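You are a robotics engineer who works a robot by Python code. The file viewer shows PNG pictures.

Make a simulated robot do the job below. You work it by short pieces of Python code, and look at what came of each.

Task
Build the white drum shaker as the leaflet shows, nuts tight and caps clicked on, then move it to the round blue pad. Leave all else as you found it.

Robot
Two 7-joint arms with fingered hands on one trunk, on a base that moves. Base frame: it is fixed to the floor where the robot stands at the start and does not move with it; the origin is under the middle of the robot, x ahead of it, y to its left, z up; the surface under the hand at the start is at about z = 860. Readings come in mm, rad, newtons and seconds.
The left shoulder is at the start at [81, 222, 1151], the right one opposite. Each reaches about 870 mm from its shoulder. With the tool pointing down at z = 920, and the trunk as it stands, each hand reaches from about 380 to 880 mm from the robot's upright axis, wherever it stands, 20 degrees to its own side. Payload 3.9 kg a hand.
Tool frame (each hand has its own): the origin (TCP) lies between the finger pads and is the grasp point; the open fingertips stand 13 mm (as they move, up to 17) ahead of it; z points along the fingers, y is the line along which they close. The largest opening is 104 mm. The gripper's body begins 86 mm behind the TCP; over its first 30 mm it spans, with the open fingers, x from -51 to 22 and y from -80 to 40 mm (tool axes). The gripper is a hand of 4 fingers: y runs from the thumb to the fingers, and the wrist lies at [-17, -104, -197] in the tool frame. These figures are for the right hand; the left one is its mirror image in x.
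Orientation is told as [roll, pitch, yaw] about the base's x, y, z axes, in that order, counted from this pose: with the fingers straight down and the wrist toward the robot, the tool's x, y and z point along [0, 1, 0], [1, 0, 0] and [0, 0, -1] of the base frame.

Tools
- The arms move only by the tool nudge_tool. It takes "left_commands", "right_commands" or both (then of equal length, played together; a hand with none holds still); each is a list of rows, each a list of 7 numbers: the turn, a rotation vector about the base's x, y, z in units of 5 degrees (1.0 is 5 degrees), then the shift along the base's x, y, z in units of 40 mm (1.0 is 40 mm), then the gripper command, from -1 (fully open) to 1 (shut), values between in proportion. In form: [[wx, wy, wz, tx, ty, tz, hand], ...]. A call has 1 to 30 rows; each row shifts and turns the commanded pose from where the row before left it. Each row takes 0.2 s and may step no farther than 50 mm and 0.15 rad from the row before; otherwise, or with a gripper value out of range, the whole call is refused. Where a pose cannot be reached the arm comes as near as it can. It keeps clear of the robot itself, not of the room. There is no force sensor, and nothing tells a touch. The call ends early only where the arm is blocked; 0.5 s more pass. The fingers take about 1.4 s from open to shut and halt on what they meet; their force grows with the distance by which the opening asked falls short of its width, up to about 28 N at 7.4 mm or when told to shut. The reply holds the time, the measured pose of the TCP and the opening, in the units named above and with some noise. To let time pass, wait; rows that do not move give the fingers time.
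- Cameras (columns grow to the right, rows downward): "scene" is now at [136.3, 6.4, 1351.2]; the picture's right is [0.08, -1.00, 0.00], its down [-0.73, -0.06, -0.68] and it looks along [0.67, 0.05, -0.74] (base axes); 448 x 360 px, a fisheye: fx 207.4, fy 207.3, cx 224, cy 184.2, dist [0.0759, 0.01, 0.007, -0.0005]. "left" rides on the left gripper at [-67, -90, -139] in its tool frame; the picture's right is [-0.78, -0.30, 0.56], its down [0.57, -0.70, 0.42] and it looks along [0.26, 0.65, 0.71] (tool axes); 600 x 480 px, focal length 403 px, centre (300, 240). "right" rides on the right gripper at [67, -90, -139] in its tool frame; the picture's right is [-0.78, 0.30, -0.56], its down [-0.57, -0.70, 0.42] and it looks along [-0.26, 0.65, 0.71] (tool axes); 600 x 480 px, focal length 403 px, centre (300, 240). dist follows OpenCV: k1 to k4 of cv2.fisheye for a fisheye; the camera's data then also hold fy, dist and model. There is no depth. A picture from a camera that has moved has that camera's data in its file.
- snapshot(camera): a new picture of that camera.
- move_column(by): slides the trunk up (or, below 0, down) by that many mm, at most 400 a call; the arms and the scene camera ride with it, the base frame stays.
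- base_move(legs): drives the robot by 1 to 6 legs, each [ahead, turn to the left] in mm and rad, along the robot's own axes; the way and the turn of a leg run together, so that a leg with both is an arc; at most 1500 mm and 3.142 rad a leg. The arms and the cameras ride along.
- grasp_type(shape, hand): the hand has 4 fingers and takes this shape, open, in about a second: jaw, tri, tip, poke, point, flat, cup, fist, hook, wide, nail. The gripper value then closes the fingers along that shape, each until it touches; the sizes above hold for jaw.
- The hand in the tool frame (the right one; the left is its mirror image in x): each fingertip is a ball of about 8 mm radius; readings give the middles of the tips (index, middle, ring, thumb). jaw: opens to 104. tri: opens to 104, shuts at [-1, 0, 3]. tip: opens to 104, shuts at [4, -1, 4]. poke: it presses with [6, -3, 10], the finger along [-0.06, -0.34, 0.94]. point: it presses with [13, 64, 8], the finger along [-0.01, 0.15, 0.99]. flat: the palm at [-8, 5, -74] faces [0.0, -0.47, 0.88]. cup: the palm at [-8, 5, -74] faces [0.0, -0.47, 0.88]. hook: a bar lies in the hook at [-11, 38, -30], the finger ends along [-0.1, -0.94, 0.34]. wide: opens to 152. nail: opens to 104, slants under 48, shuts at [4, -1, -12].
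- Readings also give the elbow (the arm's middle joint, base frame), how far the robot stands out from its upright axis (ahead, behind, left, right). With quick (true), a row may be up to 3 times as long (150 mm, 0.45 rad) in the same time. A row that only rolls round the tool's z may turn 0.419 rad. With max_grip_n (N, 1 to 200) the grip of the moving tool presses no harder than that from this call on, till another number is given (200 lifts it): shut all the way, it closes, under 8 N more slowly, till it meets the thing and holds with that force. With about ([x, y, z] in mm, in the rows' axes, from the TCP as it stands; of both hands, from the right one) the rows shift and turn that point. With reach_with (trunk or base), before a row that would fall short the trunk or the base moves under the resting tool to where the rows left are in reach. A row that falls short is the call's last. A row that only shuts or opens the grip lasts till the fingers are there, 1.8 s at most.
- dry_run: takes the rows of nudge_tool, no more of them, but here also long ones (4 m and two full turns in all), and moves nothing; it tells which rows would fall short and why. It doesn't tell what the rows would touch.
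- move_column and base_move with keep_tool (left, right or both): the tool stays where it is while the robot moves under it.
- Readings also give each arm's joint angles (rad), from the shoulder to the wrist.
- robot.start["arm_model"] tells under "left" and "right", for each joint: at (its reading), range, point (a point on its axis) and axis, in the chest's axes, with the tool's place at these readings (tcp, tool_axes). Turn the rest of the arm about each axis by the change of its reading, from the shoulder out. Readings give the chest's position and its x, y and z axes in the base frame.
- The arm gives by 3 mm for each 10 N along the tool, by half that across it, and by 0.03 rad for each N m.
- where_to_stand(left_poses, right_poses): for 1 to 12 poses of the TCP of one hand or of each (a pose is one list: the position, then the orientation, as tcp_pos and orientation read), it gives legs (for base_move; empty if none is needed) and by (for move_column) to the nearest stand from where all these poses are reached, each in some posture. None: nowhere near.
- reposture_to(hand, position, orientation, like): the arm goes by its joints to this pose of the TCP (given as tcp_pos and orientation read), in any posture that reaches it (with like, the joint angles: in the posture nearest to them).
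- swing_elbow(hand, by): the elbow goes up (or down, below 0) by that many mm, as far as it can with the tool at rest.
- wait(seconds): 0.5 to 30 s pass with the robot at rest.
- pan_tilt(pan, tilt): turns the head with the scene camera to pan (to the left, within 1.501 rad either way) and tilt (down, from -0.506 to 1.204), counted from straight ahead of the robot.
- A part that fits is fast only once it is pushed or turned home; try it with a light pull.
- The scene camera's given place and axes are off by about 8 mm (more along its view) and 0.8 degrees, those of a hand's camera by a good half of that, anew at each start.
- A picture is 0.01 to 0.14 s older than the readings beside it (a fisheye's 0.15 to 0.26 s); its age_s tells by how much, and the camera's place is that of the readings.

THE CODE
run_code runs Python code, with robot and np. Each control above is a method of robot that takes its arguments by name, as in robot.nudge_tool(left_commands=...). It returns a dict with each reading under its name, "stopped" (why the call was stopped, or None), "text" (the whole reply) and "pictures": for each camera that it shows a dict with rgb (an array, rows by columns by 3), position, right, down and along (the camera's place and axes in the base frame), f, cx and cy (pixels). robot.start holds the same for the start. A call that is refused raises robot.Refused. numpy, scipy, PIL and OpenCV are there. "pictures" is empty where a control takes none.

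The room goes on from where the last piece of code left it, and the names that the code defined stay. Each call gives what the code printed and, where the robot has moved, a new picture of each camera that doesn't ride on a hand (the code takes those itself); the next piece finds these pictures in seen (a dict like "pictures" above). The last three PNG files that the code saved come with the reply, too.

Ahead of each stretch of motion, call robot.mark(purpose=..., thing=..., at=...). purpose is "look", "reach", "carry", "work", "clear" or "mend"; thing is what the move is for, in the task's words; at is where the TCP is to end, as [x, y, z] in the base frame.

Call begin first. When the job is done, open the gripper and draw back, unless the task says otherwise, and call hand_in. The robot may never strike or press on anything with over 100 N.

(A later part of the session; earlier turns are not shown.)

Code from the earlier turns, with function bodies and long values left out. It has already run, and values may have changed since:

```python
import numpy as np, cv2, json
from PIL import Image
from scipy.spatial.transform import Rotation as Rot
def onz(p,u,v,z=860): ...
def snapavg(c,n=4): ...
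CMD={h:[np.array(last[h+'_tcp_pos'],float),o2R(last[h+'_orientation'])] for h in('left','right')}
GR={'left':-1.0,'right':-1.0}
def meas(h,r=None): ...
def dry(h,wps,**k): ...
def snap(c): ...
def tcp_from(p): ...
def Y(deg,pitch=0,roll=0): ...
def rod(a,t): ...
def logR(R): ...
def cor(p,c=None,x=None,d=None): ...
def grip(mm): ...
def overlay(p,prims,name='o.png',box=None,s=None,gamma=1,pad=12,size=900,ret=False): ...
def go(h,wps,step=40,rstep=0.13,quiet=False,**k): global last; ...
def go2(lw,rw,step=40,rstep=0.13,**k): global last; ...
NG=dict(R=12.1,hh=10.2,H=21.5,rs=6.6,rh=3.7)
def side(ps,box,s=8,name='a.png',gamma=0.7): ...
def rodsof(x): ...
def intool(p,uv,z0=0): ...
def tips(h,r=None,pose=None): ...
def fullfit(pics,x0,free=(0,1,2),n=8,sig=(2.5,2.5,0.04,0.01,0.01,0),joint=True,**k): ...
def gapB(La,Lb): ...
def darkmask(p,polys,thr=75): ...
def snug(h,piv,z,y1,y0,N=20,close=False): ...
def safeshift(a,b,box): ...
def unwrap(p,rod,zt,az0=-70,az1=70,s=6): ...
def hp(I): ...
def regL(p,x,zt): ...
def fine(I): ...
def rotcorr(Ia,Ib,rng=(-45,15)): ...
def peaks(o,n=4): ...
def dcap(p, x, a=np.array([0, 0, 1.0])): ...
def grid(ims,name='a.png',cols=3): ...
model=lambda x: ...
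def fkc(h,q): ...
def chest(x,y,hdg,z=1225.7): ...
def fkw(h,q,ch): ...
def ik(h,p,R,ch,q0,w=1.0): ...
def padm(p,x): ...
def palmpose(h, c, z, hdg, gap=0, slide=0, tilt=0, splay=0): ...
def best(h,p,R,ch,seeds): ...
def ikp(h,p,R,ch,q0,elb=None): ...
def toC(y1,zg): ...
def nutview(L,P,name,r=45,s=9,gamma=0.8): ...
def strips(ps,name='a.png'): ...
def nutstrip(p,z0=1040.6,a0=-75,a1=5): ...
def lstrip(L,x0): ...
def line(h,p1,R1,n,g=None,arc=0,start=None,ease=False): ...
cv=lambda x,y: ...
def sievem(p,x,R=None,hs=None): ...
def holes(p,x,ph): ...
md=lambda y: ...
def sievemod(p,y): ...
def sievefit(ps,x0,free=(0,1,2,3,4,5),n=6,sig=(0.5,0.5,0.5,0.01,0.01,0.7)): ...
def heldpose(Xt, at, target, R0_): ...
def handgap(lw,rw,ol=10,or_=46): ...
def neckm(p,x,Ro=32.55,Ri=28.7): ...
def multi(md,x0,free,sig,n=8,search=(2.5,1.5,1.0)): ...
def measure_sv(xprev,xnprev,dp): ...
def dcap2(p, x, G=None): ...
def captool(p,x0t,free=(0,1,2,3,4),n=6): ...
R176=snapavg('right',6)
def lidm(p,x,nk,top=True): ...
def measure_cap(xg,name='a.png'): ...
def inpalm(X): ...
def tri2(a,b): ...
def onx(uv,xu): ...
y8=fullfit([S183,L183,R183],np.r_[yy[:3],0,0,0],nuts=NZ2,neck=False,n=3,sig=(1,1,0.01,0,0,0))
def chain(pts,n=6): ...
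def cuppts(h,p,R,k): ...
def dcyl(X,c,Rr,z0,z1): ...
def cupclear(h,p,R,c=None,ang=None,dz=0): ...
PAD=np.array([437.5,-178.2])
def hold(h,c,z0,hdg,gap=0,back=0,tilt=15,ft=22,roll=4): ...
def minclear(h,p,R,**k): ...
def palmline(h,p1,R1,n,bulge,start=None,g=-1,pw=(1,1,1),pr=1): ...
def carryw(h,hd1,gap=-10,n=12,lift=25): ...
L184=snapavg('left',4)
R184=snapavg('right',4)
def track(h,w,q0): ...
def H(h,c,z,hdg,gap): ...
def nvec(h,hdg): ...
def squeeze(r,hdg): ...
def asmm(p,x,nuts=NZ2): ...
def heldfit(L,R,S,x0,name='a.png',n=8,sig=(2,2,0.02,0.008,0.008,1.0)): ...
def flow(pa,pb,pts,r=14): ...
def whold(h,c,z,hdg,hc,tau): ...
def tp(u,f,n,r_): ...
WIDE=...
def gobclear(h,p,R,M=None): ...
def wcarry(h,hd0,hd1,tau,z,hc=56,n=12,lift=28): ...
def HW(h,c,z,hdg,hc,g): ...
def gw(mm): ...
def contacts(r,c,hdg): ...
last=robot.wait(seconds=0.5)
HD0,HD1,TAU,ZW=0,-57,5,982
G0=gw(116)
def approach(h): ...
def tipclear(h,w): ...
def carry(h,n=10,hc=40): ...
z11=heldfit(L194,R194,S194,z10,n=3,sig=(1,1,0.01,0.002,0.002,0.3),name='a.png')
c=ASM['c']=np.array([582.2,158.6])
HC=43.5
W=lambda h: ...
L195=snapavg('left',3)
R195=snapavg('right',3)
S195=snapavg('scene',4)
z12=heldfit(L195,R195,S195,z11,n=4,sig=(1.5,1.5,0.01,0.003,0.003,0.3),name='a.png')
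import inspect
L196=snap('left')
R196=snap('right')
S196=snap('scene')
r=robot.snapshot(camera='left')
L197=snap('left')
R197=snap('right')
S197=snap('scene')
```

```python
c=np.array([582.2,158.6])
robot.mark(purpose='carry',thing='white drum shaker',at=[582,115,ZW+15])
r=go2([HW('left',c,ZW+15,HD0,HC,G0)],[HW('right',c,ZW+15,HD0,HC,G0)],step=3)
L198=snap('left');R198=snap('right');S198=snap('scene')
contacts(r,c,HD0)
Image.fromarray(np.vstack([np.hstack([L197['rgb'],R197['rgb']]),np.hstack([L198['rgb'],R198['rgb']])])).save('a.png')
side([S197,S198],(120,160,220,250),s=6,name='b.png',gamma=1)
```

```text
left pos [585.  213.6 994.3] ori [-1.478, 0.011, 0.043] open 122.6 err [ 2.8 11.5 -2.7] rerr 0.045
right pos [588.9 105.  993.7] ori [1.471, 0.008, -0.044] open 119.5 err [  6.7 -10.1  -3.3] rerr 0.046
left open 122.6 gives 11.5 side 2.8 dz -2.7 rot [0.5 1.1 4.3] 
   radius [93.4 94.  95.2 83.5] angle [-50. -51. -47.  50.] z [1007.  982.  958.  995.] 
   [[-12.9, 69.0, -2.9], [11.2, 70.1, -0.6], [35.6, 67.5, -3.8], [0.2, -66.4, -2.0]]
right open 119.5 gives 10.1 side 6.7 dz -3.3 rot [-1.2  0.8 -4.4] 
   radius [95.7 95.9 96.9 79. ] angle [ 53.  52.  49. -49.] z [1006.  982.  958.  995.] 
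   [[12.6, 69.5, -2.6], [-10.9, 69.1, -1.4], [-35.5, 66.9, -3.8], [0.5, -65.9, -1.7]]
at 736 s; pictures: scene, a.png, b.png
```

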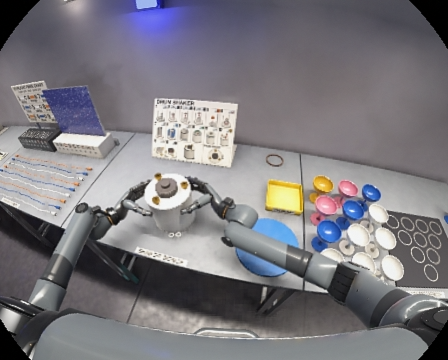

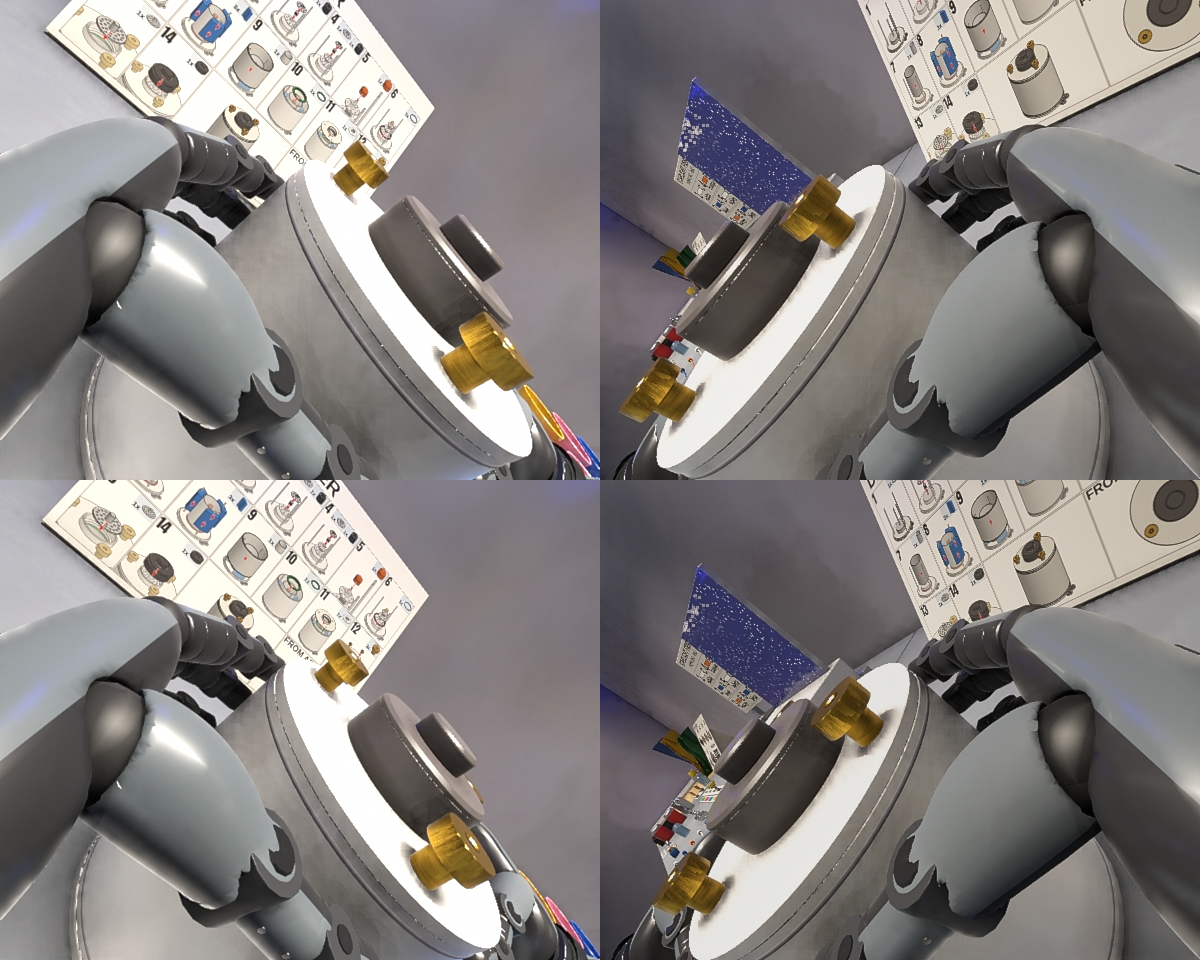

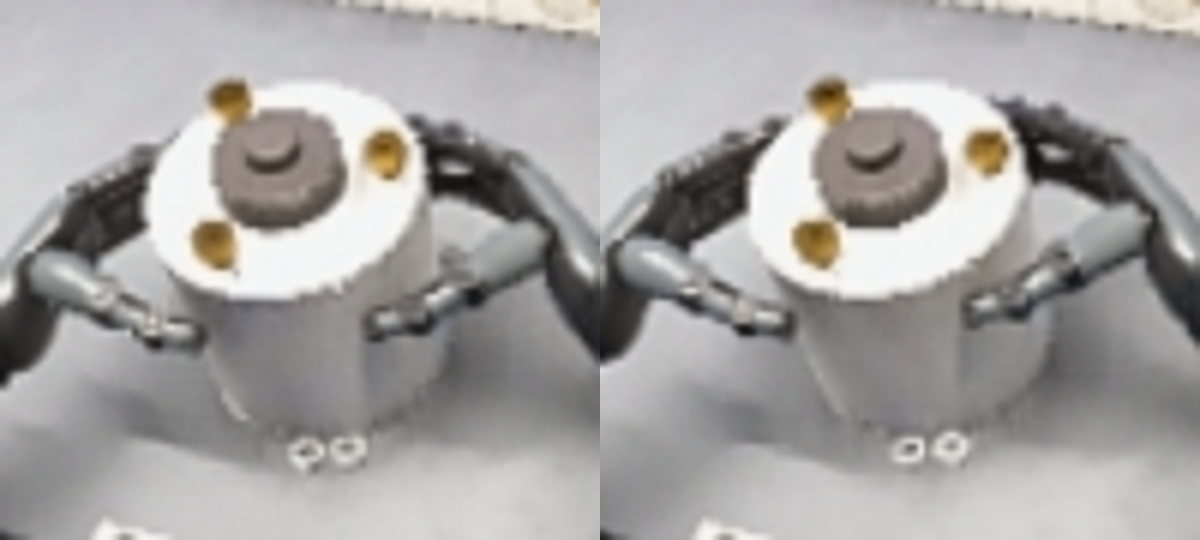

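```python
for i in range(176,199):
    for k,h in (('L','left'),('R','right')):
        p=globals().get(k+str(i))
        if isinstance(p,dict):
            t,Q=tcp_from(p);print(k+str(i),t.round(1),'z-axis',Q[:,2].round(3),'y-axis',Q[:,1].round(3))
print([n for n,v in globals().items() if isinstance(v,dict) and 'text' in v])
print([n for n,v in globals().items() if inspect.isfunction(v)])
```

```text
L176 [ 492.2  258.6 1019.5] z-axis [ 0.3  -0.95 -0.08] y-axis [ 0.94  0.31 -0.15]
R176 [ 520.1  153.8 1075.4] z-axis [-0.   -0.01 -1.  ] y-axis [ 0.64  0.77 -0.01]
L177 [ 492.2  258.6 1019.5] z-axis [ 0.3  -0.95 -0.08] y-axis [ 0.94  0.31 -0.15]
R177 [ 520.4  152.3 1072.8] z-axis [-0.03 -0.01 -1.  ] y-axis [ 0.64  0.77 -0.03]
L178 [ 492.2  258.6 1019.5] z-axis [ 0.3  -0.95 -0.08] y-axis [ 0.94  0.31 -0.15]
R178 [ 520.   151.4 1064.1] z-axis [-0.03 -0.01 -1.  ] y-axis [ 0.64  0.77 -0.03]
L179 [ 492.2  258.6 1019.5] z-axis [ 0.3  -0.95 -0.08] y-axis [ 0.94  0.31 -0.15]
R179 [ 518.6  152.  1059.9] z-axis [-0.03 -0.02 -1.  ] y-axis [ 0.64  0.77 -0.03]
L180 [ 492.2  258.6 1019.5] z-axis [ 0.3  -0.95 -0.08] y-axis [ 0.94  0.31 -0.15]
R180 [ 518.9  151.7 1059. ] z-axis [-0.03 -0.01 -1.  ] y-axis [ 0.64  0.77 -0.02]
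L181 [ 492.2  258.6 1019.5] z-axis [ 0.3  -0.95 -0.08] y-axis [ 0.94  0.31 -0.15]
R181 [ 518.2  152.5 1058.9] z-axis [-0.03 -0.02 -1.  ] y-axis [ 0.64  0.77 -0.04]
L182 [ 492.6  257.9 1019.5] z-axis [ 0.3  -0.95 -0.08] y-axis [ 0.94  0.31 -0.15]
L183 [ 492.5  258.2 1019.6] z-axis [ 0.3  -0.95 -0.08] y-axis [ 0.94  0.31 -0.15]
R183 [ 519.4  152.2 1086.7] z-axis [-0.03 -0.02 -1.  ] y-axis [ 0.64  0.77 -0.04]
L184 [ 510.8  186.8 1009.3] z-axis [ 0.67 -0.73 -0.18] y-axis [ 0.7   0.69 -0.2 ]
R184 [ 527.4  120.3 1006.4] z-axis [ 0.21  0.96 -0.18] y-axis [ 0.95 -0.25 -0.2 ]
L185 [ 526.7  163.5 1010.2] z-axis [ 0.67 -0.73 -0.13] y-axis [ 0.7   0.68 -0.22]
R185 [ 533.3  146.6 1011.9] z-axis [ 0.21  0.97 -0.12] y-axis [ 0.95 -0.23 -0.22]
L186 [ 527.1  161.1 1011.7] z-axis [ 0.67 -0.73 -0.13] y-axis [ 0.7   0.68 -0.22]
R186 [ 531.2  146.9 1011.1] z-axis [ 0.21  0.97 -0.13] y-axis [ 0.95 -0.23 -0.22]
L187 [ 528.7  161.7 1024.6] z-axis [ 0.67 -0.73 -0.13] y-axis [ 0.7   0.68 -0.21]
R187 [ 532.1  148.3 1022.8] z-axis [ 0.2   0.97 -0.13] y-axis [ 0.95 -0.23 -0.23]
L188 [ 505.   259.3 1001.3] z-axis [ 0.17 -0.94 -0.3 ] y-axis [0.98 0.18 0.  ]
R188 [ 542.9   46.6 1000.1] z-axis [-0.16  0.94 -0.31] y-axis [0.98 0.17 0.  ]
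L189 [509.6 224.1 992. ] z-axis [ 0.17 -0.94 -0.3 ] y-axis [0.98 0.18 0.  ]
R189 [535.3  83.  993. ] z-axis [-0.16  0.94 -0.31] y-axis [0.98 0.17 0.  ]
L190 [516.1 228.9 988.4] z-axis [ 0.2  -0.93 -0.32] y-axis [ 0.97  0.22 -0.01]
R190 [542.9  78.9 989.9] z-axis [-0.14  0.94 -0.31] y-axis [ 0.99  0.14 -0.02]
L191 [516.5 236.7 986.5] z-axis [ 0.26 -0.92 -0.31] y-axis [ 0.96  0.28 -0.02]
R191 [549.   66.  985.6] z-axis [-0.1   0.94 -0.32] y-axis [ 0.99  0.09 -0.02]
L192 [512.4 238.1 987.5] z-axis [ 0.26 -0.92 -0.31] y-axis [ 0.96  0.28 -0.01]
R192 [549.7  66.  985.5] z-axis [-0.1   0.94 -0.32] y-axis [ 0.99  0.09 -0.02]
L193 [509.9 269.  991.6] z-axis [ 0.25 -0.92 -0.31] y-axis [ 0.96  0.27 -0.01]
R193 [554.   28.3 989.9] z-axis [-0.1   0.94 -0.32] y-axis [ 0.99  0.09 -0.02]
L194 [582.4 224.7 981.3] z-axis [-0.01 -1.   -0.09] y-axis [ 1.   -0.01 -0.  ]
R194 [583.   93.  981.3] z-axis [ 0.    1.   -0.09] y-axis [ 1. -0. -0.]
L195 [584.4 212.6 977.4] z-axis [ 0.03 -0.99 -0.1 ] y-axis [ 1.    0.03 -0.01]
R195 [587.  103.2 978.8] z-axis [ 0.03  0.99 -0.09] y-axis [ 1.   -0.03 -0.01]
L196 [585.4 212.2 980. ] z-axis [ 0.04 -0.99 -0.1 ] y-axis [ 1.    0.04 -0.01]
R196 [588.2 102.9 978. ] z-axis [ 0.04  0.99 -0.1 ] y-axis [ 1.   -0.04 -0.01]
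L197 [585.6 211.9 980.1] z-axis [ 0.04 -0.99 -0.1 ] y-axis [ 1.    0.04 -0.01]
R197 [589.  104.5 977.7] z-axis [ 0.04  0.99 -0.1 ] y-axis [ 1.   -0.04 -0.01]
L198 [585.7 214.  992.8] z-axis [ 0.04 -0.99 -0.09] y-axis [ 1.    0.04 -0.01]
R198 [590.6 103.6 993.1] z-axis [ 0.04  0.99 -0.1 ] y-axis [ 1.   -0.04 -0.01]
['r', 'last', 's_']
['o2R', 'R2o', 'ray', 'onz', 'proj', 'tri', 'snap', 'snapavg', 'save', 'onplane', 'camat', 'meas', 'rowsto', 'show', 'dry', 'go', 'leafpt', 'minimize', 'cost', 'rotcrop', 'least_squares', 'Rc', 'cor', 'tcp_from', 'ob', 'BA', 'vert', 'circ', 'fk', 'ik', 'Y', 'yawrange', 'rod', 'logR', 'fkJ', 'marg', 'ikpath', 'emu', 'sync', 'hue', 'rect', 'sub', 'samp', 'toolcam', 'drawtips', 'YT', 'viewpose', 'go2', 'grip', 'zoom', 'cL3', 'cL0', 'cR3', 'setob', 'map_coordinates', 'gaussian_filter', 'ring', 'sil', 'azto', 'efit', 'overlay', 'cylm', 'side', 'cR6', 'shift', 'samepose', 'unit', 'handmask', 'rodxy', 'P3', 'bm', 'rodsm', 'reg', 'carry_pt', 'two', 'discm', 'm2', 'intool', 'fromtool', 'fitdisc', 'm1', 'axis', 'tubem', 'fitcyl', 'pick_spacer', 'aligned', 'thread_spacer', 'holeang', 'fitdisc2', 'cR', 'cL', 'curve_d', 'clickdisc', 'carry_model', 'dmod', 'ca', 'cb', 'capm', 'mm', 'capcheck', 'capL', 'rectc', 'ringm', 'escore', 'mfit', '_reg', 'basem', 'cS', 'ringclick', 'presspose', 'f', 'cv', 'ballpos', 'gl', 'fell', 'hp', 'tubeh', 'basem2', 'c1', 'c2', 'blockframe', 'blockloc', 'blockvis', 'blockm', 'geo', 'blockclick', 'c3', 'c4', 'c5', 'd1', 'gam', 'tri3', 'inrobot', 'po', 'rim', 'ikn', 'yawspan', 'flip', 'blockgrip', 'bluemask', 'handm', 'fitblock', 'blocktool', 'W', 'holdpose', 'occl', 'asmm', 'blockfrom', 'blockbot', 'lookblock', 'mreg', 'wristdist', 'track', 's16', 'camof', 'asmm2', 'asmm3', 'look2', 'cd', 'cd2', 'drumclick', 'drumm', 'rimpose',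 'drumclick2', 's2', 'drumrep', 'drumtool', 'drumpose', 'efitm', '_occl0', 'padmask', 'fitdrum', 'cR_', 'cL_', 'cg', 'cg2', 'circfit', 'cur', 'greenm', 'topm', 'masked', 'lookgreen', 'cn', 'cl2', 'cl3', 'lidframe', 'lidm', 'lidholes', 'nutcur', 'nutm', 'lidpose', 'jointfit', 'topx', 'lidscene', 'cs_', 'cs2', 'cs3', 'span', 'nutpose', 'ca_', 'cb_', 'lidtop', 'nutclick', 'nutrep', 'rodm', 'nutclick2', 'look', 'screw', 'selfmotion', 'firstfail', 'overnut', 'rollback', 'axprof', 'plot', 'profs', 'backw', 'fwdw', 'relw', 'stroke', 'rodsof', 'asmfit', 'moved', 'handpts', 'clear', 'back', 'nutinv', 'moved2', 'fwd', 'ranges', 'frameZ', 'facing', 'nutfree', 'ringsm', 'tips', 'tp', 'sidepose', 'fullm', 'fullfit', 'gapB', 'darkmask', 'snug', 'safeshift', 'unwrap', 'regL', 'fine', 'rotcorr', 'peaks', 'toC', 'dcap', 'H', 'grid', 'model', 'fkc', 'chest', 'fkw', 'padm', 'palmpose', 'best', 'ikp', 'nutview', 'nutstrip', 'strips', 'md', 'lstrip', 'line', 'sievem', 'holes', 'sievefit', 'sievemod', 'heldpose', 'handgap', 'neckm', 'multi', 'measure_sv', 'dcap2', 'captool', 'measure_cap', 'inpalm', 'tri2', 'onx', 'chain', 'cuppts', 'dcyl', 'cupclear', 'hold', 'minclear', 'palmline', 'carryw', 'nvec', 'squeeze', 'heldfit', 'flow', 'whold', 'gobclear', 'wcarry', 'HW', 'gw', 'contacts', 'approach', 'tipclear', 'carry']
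at 736 s; pictures: none, as the robot has not moved
```

```python
print(NG)
np.set_printoptions(precision=3,suppress=True,linewidth=160)
Rc_=np.array(last['chest axes']).T if 'chest axes' in last else None
print([k for k in last if k!='pictures'])
JJ={}
for h in('left','right'):
    q=np.array(last[h+'_joint angles']);p,R,P,A=fkc(h,q);A=A@Rc_.T;P=P@Rc_.T;p=Rc_@p
    J=np.r_[np.cross(A,p-P).T/1000,A.T];JJ[h]=J
    pm,Rm=meas(h,last);dx=np.r_[(pm-CMD[h][0])/1000,logR(Rm@CMD[h][1].T)]
    dq=np.linalg.pinv(J)@dx;N=np.linalg.svd(J)[2][-1]
    print(h,'dx',dx*[1000,1000,1000,100,100,100]);print(' dq*100',dq*100,'\n null',N)
    F=np.r_[-nvec(h,0)*30,0,0,0];print(' tau squeeze',J.T@F);print(' tau 10N down',J.T@[0,0,-10,0,0,0])
    print(' ranges',[robot.start['arm_model'][h]['range'][i] for i in range(7)] if 'range' in robot.start['arm_model'][h] else robot.start['arm_model'][h].keys())
```

```text
{'R': 12.1, 'hh': 10.2, 'H': 21.5, 'rs': 6.6, 'rh': 3.7}
['stopped', 'text', 'time_s', 'left_tcp_pos', 'left_orientation', 'left_opening', 'left_shape', 'left_fingertips', 'left_joint angles', 'left_elbow', 'right_tcp_pos', 'right_orientation', 'right_opening', 'right_shape', 'right_fingertips', 'right_joint angles', 'right_elbow', "left joints allow a turn about the tool's z of", "right joints allow a turn about the tool's z of", 'trunk travel left (down, up)', 'robot x, y, heading', 'stands out', 'chest position', 'chest axes', 'head pan, tilt']
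left dx [ 2.8   11.5   -2.7    0.529  1.112  4.297]
 dq*100 [-1.86   0.578  1.175  0.582 -0.185  3.237  1.014] 
 null [-0.043 -0.439  0.376  0.087 -0.69  -0.246  0.344]
 tau squeeze [-5.779  8.749 10.665 -9.198 -1.643  3.391  0.223]
 tau 10N down [-4.568 -0.495 -3.188 -3.56  -1.796  0.103 -0.356]
 ranges [[-1.15192, 2.96706], [-0.40143, 2.56563], [-2.56563, 2.56563], [0.03491, 2.51327], [-2.86234, 2.86234], [-2.00713, 2.00713], [-3.00197, 3.00197]]
right dx [  6.7   -10.1    -3.3    -1.235   0.827  -4.395]
 dq*100 [-4.501 -1.431  6.154  1.024 -1.997 -4.61  -3.147] 
 null [-0.083 -0.081  0.067 -0.135 -0.749  0.06   0.632]
 tau squeeze [-3.38  16.902  8.175 -8.931  1.054 -0.194  0.215]
 tau 10N down [-4.75   2.601 -3.371 -4.299  0.242 -2.203 -0.356]
 ranges [[-1.15192, 2.96706], [-0.40143, 2.56563], [-2.56563, 2.56563], [0.03491, 2.51327], [-2.86234, 2.86234], [-2.00713, 2.00713], [-3.00197, 3.00197]]
at 736 s; pictures: none, as the robot has not moved
```

```python
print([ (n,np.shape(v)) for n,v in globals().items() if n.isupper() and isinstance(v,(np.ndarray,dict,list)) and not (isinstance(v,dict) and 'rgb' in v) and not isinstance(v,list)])
```

```text
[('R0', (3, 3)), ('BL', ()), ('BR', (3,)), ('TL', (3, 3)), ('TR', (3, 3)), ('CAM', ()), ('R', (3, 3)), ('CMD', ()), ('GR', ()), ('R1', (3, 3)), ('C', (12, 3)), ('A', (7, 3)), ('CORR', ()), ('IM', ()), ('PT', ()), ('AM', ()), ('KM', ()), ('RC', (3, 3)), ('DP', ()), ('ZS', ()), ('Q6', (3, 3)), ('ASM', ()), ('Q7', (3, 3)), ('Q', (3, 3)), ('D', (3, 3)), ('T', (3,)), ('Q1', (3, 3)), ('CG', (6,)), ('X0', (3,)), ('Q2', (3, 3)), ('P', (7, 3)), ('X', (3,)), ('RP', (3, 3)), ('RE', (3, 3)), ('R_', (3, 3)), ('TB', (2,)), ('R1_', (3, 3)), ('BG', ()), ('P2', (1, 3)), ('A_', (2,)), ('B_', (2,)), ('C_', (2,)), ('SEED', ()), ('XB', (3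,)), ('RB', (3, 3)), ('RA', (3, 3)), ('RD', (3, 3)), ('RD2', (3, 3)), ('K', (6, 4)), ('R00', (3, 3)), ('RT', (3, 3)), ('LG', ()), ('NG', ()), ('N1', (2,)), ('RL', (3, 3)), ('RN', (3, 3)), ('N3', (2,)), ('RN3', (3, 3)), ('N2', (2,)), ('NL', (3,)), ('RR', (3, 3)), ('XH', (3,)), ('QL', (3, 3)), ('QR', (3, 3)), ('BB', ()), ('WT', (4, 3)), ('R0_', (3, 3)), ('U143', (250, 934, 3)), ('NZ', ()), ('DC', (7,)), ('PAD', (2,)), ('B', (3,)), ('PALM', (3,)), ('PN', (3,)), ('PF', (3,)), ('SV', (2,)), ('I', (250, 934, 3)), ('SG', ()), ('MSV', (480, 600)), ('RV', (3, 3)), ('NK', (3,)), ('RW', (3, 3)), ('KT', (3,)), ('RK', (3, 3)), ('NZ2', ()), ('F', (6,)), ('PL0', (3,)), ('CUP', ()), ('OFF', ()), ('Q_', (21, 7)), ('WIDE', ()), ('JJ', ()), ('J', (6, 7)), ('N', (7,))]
at 736 s; pictures: none, as the robot has not moved
```

```python
L199=snapavg('left');R199=snapavg('right');S199=snapavg('scene')
z13=heldfit(L199,R199,S199,np.array([588,159.5,np.radians(-90),0,0,0]),name='a.png',n=10,sig=(2,2,0.05,0.004,0.004,0.5))
print(z13)
```

```text
[(26226, [595.58, 158.821, -1.526, -0.003, -0.003, 0.062]), (26130, [596.191, 160.396, -1.513, -0.006, -0.007, 0.098]), (23717, [592.838, 157.663, -1.541, 0.001, -0.0, 0.154])]
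  joint n 1079 inl 744 [[0.7, 0.6, 0.8, -0.0, 0.8, 0.1], [-1.1, 0.8, 0.6, -0.0, -1.3, 0.3], [0.1, -0.4, 0.4, 0.4, 0.8, -0.1]]
foot [594.986 159.69 ] dz 0.7 tilt deg [-0.043 -0.17 ] ang -87.52815719275344 at grip [ 594.877  159.259 1008.209]
left axis point in palm [ 26.9  59.9 111.8]
right axis point in palm [ 29.   57.5 111.5]
[594.986 159.69   -1.528  -0.001  -0.003   0.709]
at 740 s; pictures: a.png
```

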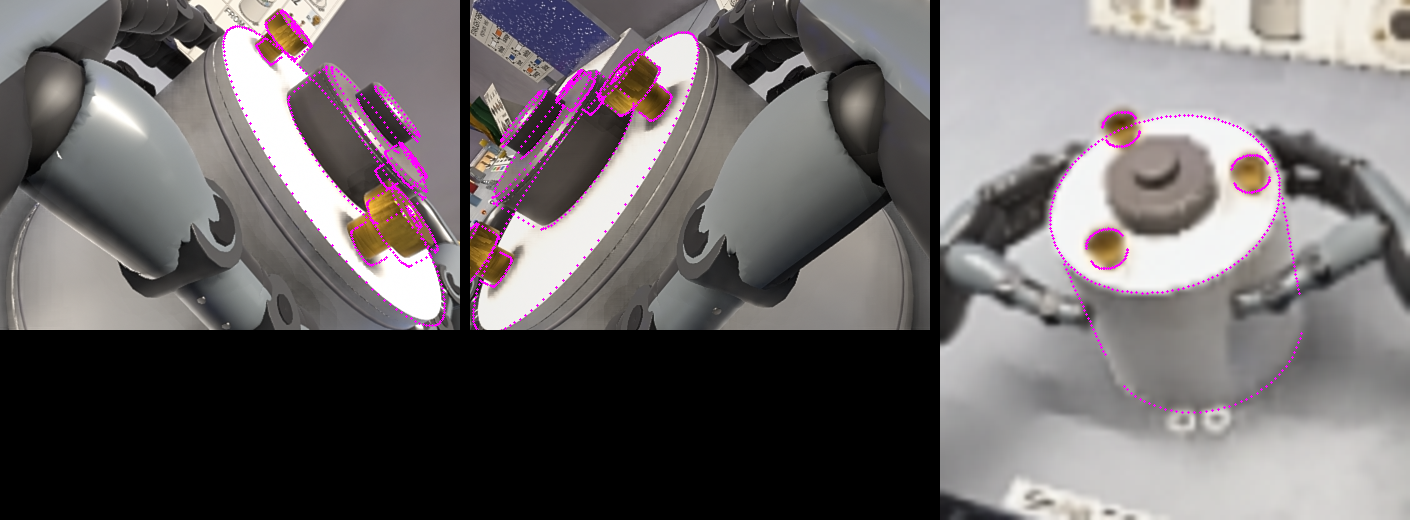

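```python
cs=np.array([595.,159.7])
def slerp(Ra,Rb,s): return Rot.from_rotvec(logR(Rb@Ra.T)*s).as_matrix()@Ra
def capway(th,z=1092):
    Ra=CMD['right'][1];Rb=Y(th)
    return [(np.array([583,88,1000.]),Ra,G0),(np.array([584,80,1030.]),slerp(Ra,Rb,.12),G0),(np.array([586,84,1065.]),slerp(Ra,Rb,.35),G0),(np.array([590,108,1092.]),slerp(Ra,Rb,.62),G0),(np.array([593,138,1098.]),slerp(Ra,Rb,.85),G0),(np.r_[cs,z],Rb,G0)]
chN=(np.array(last['chest position']),np.array(last['chest axes']).T)
q0=np.array(last['right_joint angles'])
for th,th1 in((-4,-4),(-4,-25),(69,30),(-51,-51)):
    w=capway(th);w2=[(np.r_[cs,1037.5],Y(th),G0),(np.r_[cs,1060],Y(th),G0)]+[(np.r_[cs+(PAD-cs)*s,1060],Y(th+(th1-th)*s),G0) for s in(.25,.5,.75,1)]+[(np.r_[PAD,1045],Y(th1),G0),(np.r_[PAD,1130],Y(th1),G0)]
    print(th,th1,dry('right',w+w2,step=200,rstep=1)[:300] if 0 else go2([],w+w2,step=60,rstep=0.2,dry=True)[:300])
    print(track('right',w+w2,q0)[[0,2,5,6,11,13]].round(2))
print({k:A.shape for k,A in WIDE.items()})
def mind(h,w):
    s=1 if h=='right' else -1;o=[]
    for p,R,_ in w:
        m=1e9
        for A in WIDE.values():
            X=p+(A[:,:3]*[s,1,1])@R.T
            m=min(m,(dcyl(X,cs,80,862,1020)-A[:,3]).min(),(dcyl(X,cs,38,1020,1056)-A[:,3]).min(),*[(dcyl(X,n,12.5,1020,1042)-A[:,3]).min() for n in rodsof(z13)])
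        o.append(round(m))
    return o
w=capway(-4);ww=[];st=CMD['right']
for a in w: ww+=line('right',a[0],a[1],3,start=st);st=a[:2]
print(mind('right',ww))
```

```text
-4 -4 every row is in reach
left fingertips at the last pose, as now bent (base frame): [[651.0, 204.0, 1010.0], [652.0, 204.0, 986.0], [649.0, 209.0, 961.0], [515.0, 204.0, 997.0]]
right fingertips at the last pose, as now bent (base frame): [[507.0, -170.0, 1134.0], [506.0, -194.0, 1132.0], [501.0, -218
[[ 0.61  0.4  -1.17  1.37  0.64  0.21  1.62]
 [ 0.77  0.53 -1.1   1.74  0.47 -0.54  1.7 ]
 [ 1.42  0.04 -1.32  1.28  0.72 -1.43  1.49]
 [ 1.35  0.   -1.4   1.22  0.67 -1.34  1.53]
 [ 0.89  1.32 -1.3   2.5   0.5  -1.25  1.51]
 [ 0.43  0.85 -0.59  2.51  0.5  -1.75  1.04]]
-4 -25 every row is in reach
left fingertips at the last pose, as now bent (base frame): [[651.0, 204.0, 1010.0], [651.0, 204.0, 986.0], [649.0, 209.0, 961.0], [515.0, 204.0, 997.0]]
right fingertips at the last pose, as now bent (base frame): [[505.0, -195.0, 1134.0], [495.0, -217.0, 1132.0], [482.0, -238
[[ 0.61  0.4  -1.17  1.37  0.64  0.21  1.62]
 [ 0.77  0.53 -1.1   1.74  0.47 -0.54  1.7 ]
 [ 1.42  0.04 -1.32  1.28  0.72 -1.43  1.49]
 [ 1.35  0.   -1.4   1.22  0.67 -1.34  1.53]
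 [ 0.88  1.15 -1.26  2.47  0.5  -1.62  1.81]
 [ 0.75  1.03 -0.89  2.51  0.61 -1.85  1.63]]
69 30 every row is in reach
left fingertips at the last pose, as now bent (base frame): [[651.0, 204.0, 1010.0], [652.0, 204.0, 986.0], [649.0, 209.0, 961.0], [515.0, 204.0, 997.0]]
right fingertips at the last pose, as now bent (base frame): [[491.0, -132.0, 1134.0], [503.0, -153.0, 1132.0], [512.0, -176
[[ 0.61  0.4  -1.17  1.37  0.64  0.21  1.62]
 [ 1.2   0.64 -1.62  1.46  0.51  0.25  1.8 ]
 [ 1.99  0.14 -2.3   1.05  0.2   0.52  2.01]
 [ 1.88  0.08 -2.31  0.99  0.2   0.47  1.96]
 [ 2.06  1.35 -2.57  2.38  0.32 -0.34  1.53]
 [ 2.32  1.47 -2.57  2.5   0.9  -0.41  1.07]]
-51 -51 right hand would fall short: row 12, 13, 14 (row 12: the arm would meet the robot's body; short by 8.0 mm and 0.087 rad; another posture of the arm reaches the last pose; with reach_with the robot looks for a place from which the rows are in reach)
left fingertips at the last pose, as now bent (base
[[ 0.61  0.4  -1.17  1.37  0.64  0.21  1.62]
 [ 0.6   0.35 -0.95  1.77  0.22 -0.86  1.88]
 [ 1.66 -0.4  -1.38  0.55  1.   -1.69  2.  ]
 [ 1.69 -0.4  -1.73  0.58  1.33 -1.53  2.1 ]
 [ 1.77  1.02 -1.99  2.42  1.01 -1.5   2.58]
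 [ 1.89  1.13 -1.87  2.48  1.2  -1.55  2.47]]
{'thumb': (24, 4), 'index': (18, 4), 'middle': (18, 4), 'ring': (18, 4), 'palm': (9, 4), 'wrist': (6, 4)}
[-13, -6, 1, 3, 8, 11, 14, 22, 30, 35, 42, 48, 46, 44, 44, 41, 39, 37]
at 747 s; pictures: scene
```

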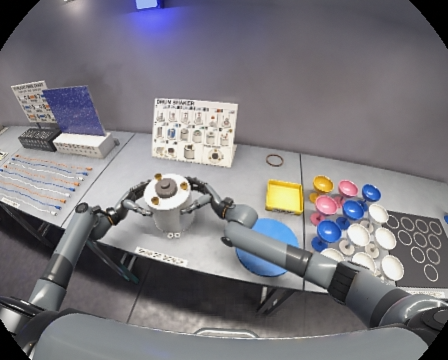

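```python
Ra=CMD['right'][1];Rb=Y(-4);RLc=CMD['left'][1]
wr=[(np.array([585,103,997.]),Ra,G0),(np.array([589,88,998.]),Ra,G0),(np.array([592,74,1006.]),slerp(Ra,Rb,.03),G0),(np.array([593,72,1034.]),slerp(Ra,Rb,.12),G0),(np.array([593,82,1066.]),slerp(Ra,Rb,.35),G0),(np.array([594,108,1090.]),slerp(Ra,Rb,.62),G0),(np.array([595,138,1094.]),slerp(Ra,Rb,.85),G0),(np.r_[cs,1088],Rb,G0)]
wl=[(np.array([585,214,997.]),RLc,G0),(np.array([589,229,997.]),RLc,G0),(np.array([590,250,997.]),RLc,G0),(np.array([588,280,997.]),RLc,G0)]
print(mind('right',wr),mind('left',wl))
t=go2(wl,wr,dry=True);print(t[:200])
if t.startswith('every'):
    robot.mark(purpose='mend',thing='white drum shaker',at=[595,160,1088])
    r=go2(wl,wr)
    r=robot.grasp_type(shape='tri',hand='right');last=r;GR['right']=-1
    print(r['text'])
    L200=snapavg('left');R200=snapavg('right');S200=snapavg('scene')
    Image.fromarray(np.hstack([L200['rgb'],R200['rgb']])).save('a.png')
```

```text
[-9, 5, 17, 23, 36, 49, 42, 34] [-11, 3, 20, 45]
every row is in reach
left fingertips at the last pose, as now bent (base frame): [[657.0, 282.0, 1010.0], [658.0, 282.0, 986.0], [655.0, 287.0, 961.0], [521.0, 282.0, 997.0]]
right fingertips at the 
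left pos [587.3 280.6 996.5] ori [-1.483, 0.0, -0.002] open 116.3 err [-0.7  0.6 -0.5] rerr 0.002
right pos [ 593.2  158.4 1087.8] ori [0.005, 0.001, -0.065] open 118.0 err [-1.8 -1.3 -0.2] rerr 0.007
time_s: 754.9
left_tcp_pos: [587.7, 280.5, 997.0]
left_orientation: [-1.485, 0.0, -0.002]
left_opening: 116.3
left_shape: wide
left_fingertips: [[-13.4, 64.8, -0.6], [10.4, 65.9, 0.6], [34.9, 66.0, -2.7], [0.2, -66.4, -2.0]]
left_joint angles: [-0.01, 0.757, 0.117, 1.318, 2.316, -1.037, -0.145]
left_elbow: [158.4, 420.2, 1116.5]
right_tcp_pos: [594.9, 160.0, 1087.7]
right_orientation: [0.005, 0.001, -0.065]
right_opening: 93.6
right_shape: tri
right_fingertips: [[11.8, 59.1, 2.7], [-10.7, 59.8, 4.0], [-30.2, -6.6, -50.3], [-0.6, -59.3, 1.1]]
right_joint angles: [1.435, 0.045, -1.347, 1.281, 0.742, -1.403, 1.506]
right_elbow: [336.4, -167.9, 1284.5]
trunk travel left (down, up): [-779.0, 161.0]
robot x, y, heading: [3.6, 16.1, -0.152]
stands out: [645.0, 244.0, 582.0, 295.0]
chest position: [0.3, 15.4, 1326.4]
chest axes: [[0.9889, -0.1489, -0.0001], [0.1489, 0.9889, -0.0005], [0.0002, 0.0004, 1.0]]
head pan, tilt: [0.077, 0.829]
at 755 s; pictures: scene, a.png
```

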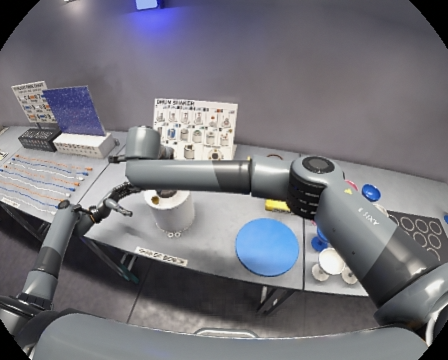

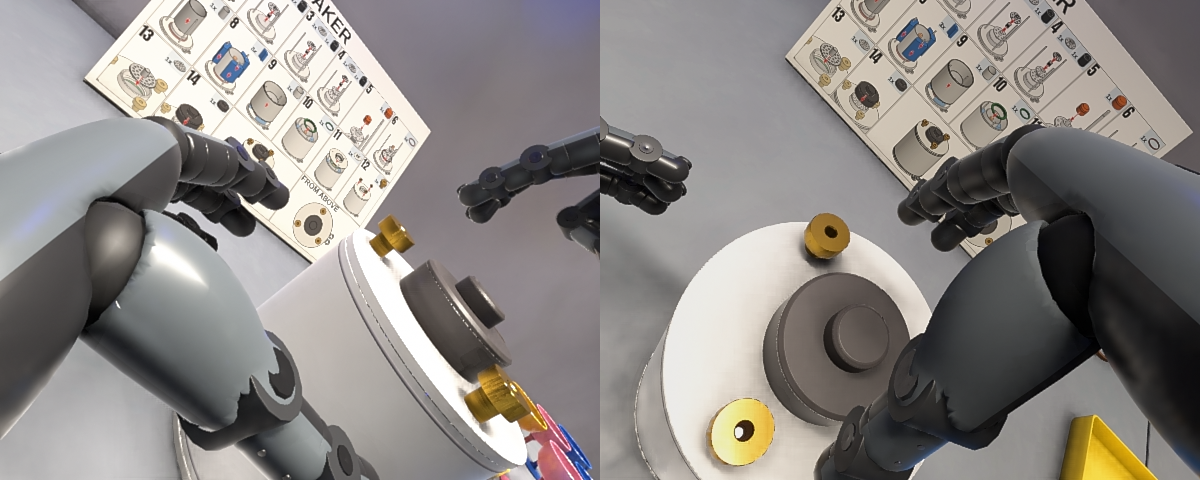

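```python
print(L184['dp'],R184['dp'],R176['dp'],R200.get('dp'))
for p in (L200,R200): p['dp']=np.zeros(6)
print('nuts',[onz(cor(R200),u,v,1041.4).round(1) for u,v in((230,232),(142,431))],'knob',onz(cor(R200),261,336,1056).round(1))
xr=multi(lambda x:asmm(R200,x),np.array([595,159.7,-1.528,0,0,0]),(0,1,2,5),[2,2,0.03,0,0,1.5],n=10,search=(7,4,2,1.2))
xb=multi(lambda x:asmm(R200,x)+asmm(L200,x),xr,(0,1,2,5),[1,1,0.02,0,0,1],n=6,search=(7,4,2,1.2))
print(xr,np.degrees(xr[2]),xb,np.degrees(xb[2]),tcp_from(R200)[0])
grid([overlay(R200,asmm(R200,xr),ret=True,box=(20,190,360,480),s=2),overlay(L200,asmm(L200,xb),ret=True,box=(240,190,580,480),s=2)],'a.png',cols=2)
```

```text
[ 0.295  0.031 -0.105 -0.028 -0.728  2.64 ] [-0.608  0.142  1.646 -1.945  1.224  0.177] [-0.776  0.131  0.53   1.727 -1.184  0.942] None
nuts [array([ 648.3,  192.9, 1041.4]), array([ 540.6,  189.5, 1041.4])] knob [ 594.3  160.1 1056. ]
[(8625, [597.036, 159.087, -1.527, 0.0, 0.0, -0.69]), (8623, [597.036, 159.088, -1.527, 0.0, 0.0, -0.689]), (8623, [597.034, 159.096, -1.527, 0.0, 0.0, -0.673])]
[(18747, [597.282, 158.871, -1.526, 0.0, 0.0, -1.486]), (18732, [597.296, 158.877, -1.526, 0.0, 0.0, -1.489]), (18725, [597.304, 158.876, -1.525, 0.0, 0.0, -1.488])]
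[597.036 159.087  -1.527   0.      0.     -0.69 ] -87.51337862742326 [597.282 158.871  -1.526   0.      0.     -1.486] -87.4188353172528 [ 594.434  158.699 1088.168]
at 755 s; pictures: a.png
```

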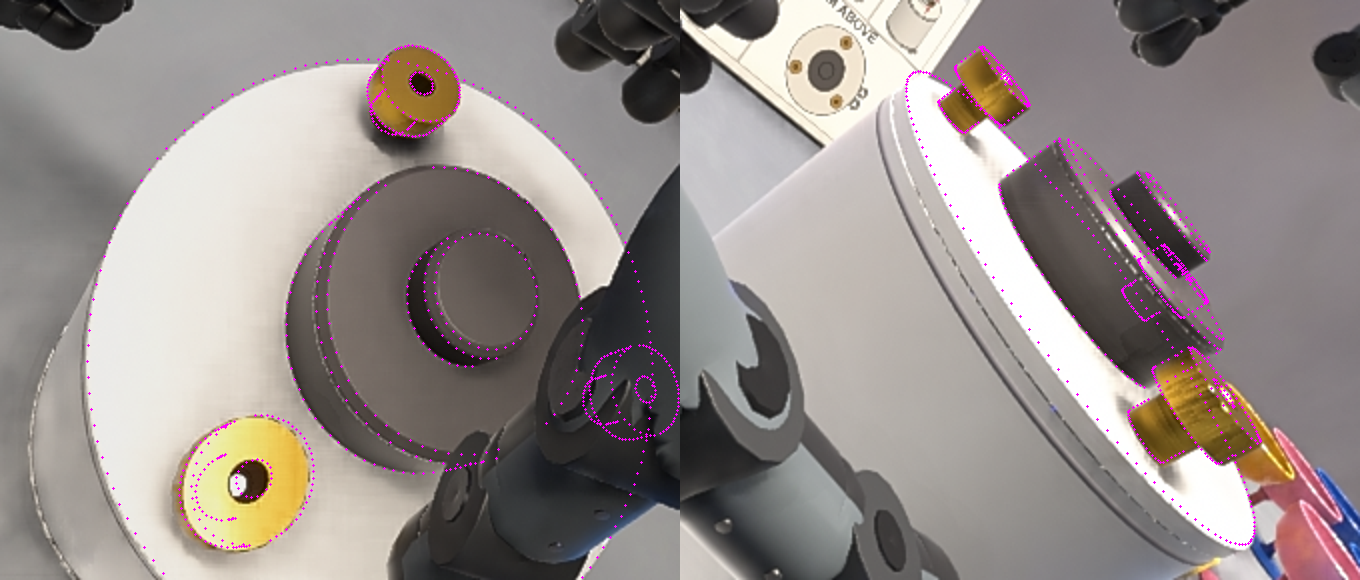

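```python
capc=xr[:2]+(rod([0,0,1],xr[2]-y8[2])@np.array([-0.2,-1.3,0]))[:2]
capc=capc-tcp_from(R200)[0][:2]+np.array([594.5,159.4])+[0.4,0.3]
pg=np.r_[capc,1038.]-1.2*Rb[:,0];print(capc,pg)
robot.mark(purpose='reach',thing='dark cap of the white drum shaker',at=pg.round().tolist())
g=grip(85)
r=go('right',[(pg+[0,0,36],Rb,grip(94)),(pg+[0,0,22],Rb,g),(pg+[0,0,11],Rb,g),(pg+[0,0,4],Rb,g),(pg,Rb,g)])
print(r['right_fingertips'],tips('right').round(1))
L201=snapavg('left');R201=snapavg('right')
Image.fromarray(np.hstack([L201['rgb'],R201['rgb']])).resize((1800,720),Image.BICUBIC).save('a.png')
```

```text
[596.274 159.616] [ 596.19   158.419 1038.   ]
right pos [ 594.4  160.2 1038.6] ori [0.005, 0.001, -0.064] open 82.8 err [-1.79   1.781  0.6  ] rerr 0.008
[[11.2, 44.7, 5.4], [-11.2, 42.9, 3.7], [-30.5, -7.0, -57.5], [0.5, -41.5, 4.9]] [[ 639.7  168.5 1033.2]
 [ 636.5  146.3 1034.8]
 [ 585.5  129.9 1096. ]
 [ 553.   163.4 1033.7]]
at 757 s; pictures: scene, a.png
```

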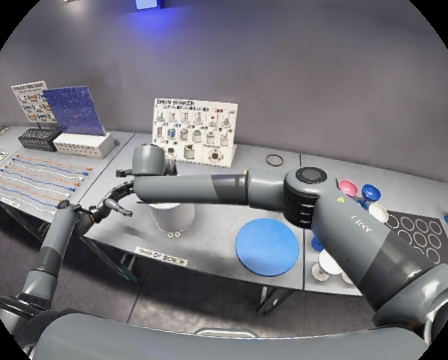

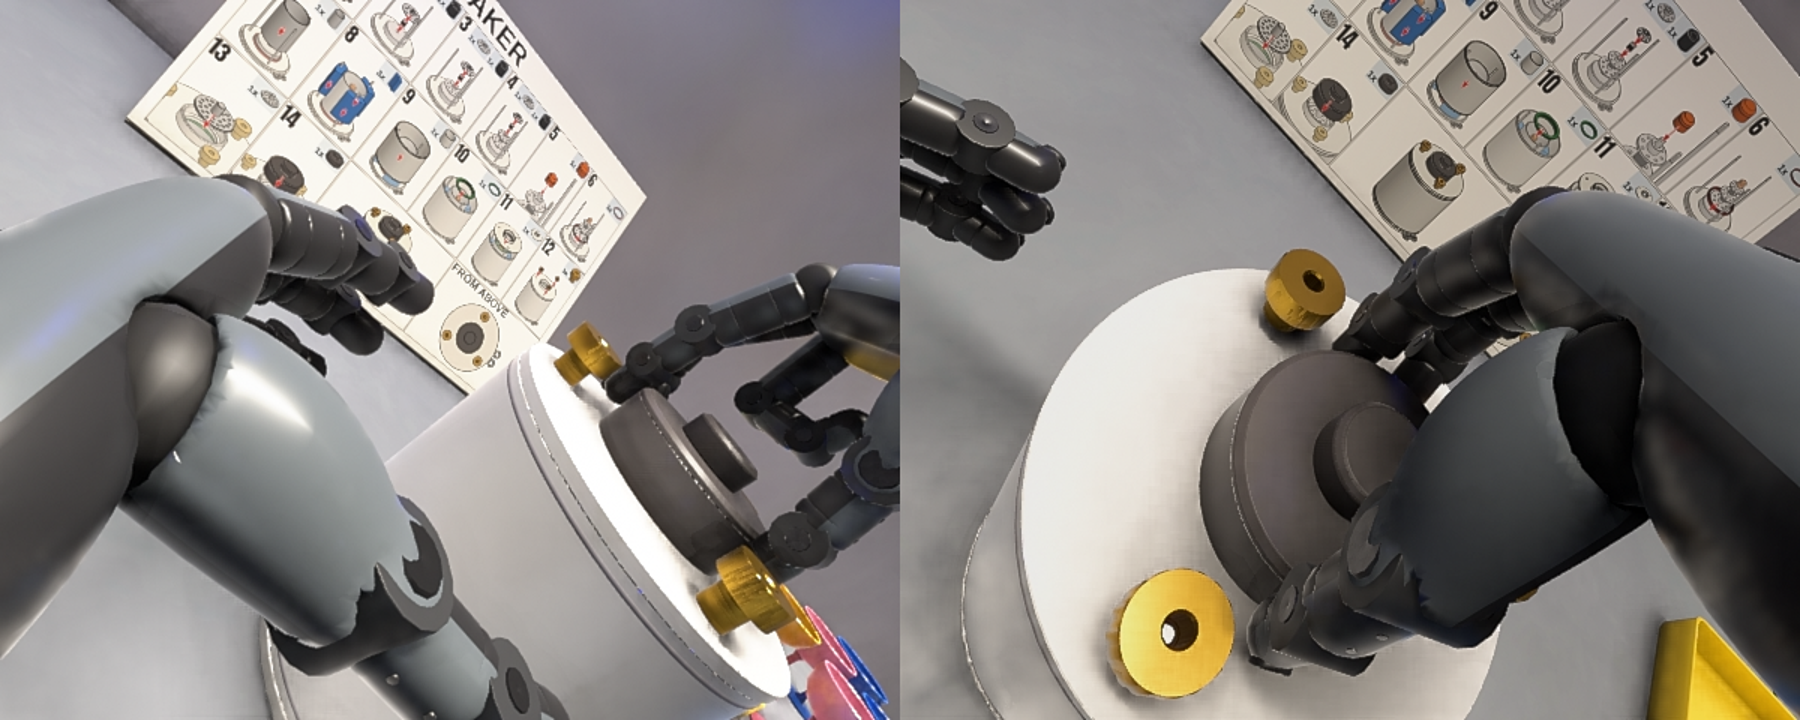

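```python
pg2=pg+[0,0,-3.5]
r=go('right',[(pg2,Rb,g),(pg2,Rb,g),(pg2,Rb,1)],max_grip_n=200)
print(r['right_fingertips'],tips('right').round(1),np.linalg.norm(tips('right')[:,:2]-capc,axis=1))
L202=snapavg('left');R202=snapavg('right')
Image.fromarray(np.hstack([L202['rgb'],R202['rgb']])).resize((1800,720),Image.BICUBIC).save('a.png')
```

```text
right pos [ 594.9  159.1 1034.9] ori [0.002, 0.002, -0.067] open 63.0 err [-1.29   0.681  0.4  ] rerr 0.004
[[10.6, 40.6, 4.1], [-10.7, 40.7, 4.3], [-30.0, -7.0, -59.0], [-1.1, -41.4, 2.8]] [[ 636.1  167.  1030.7]
 [ 634.8  145.7 1030.5]
 [ 586.   129.5 1093.9]
 [ 553.5  160.8 1032.2]] [40.509 40.945 31.805 42.776]
at 759 s; pictures: scene, a.png
```

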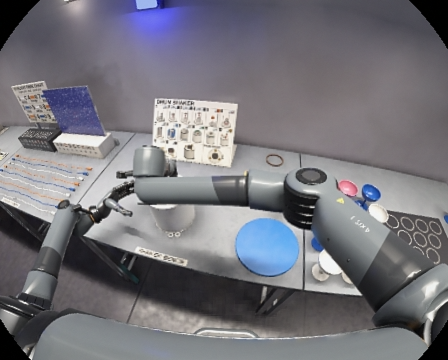

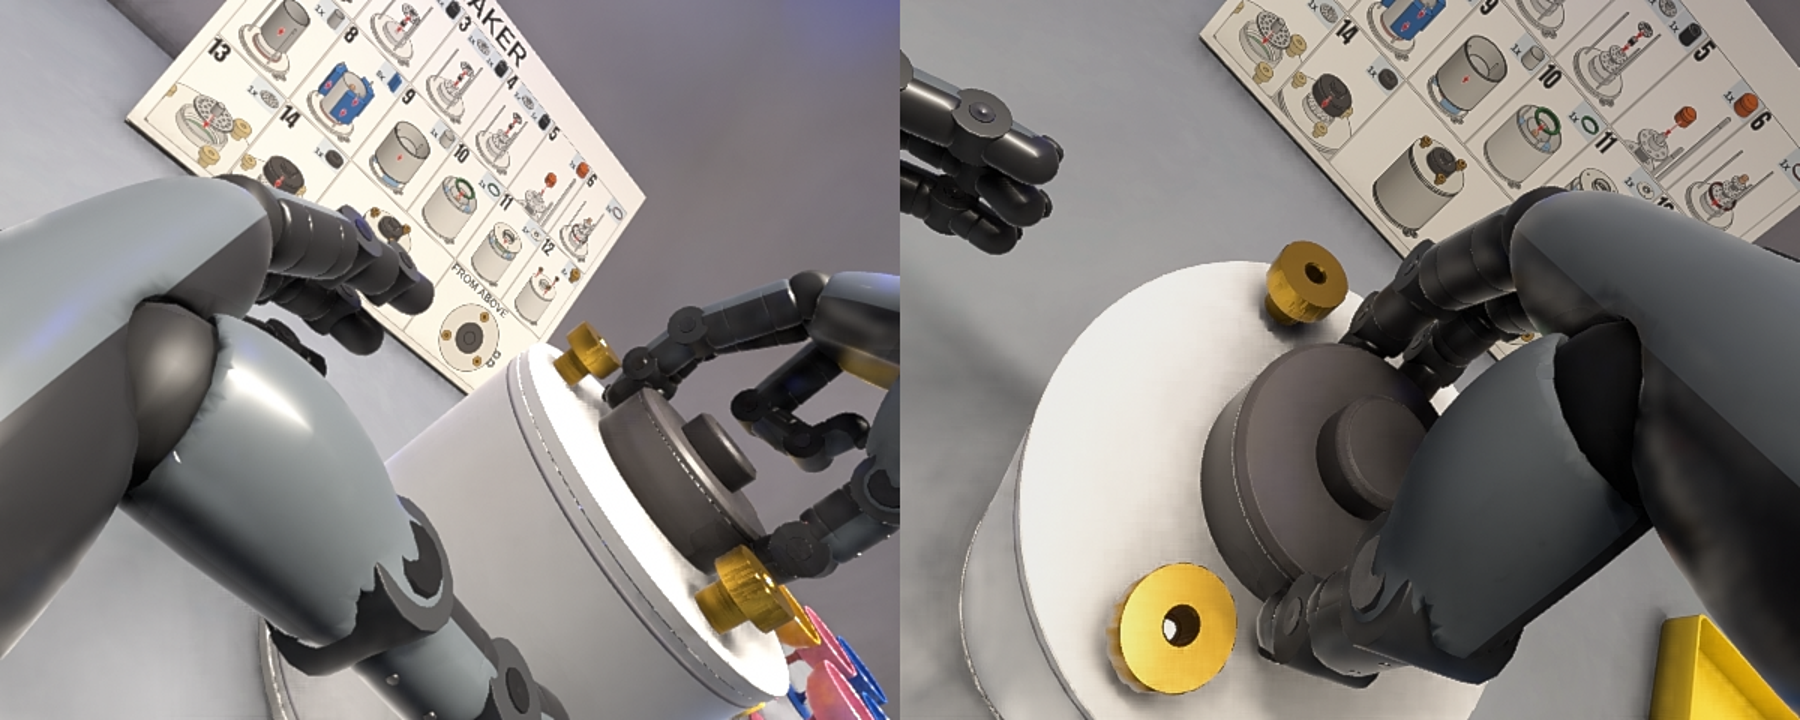

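```python
robot.mark(purpose='carry',thing='white drum shaker',at=[596,158,1046])
r=go('right',[(pg2+[0,0,12],Rb,1)],step=2.5)
print(r['right_fingertips'])
L203=snap('left');R203=snap('right')
Image.fromarray(np.vstack([np.hstack([L202['rgb'],R202['rgb']]),np.hstack([L203['rgb'],R203['rgb']])])).resize((1500,1200),Image.BICUBIC).save('a.png')
```

```text
right pos [ 595.3  159.9 1045.1] ori [0.004, 0.0, -0.068] open 60.7 err [-0.89   1.481 -1.4  ] rerr 0.004
[[11.2, 41.7, 4.1], [-10.7, 40.7, 4.3], [-30.3, -4.6, -64.5], [-1.1, -41.4, 2.8]]
at 760 s; pictures: scene, a.png
```

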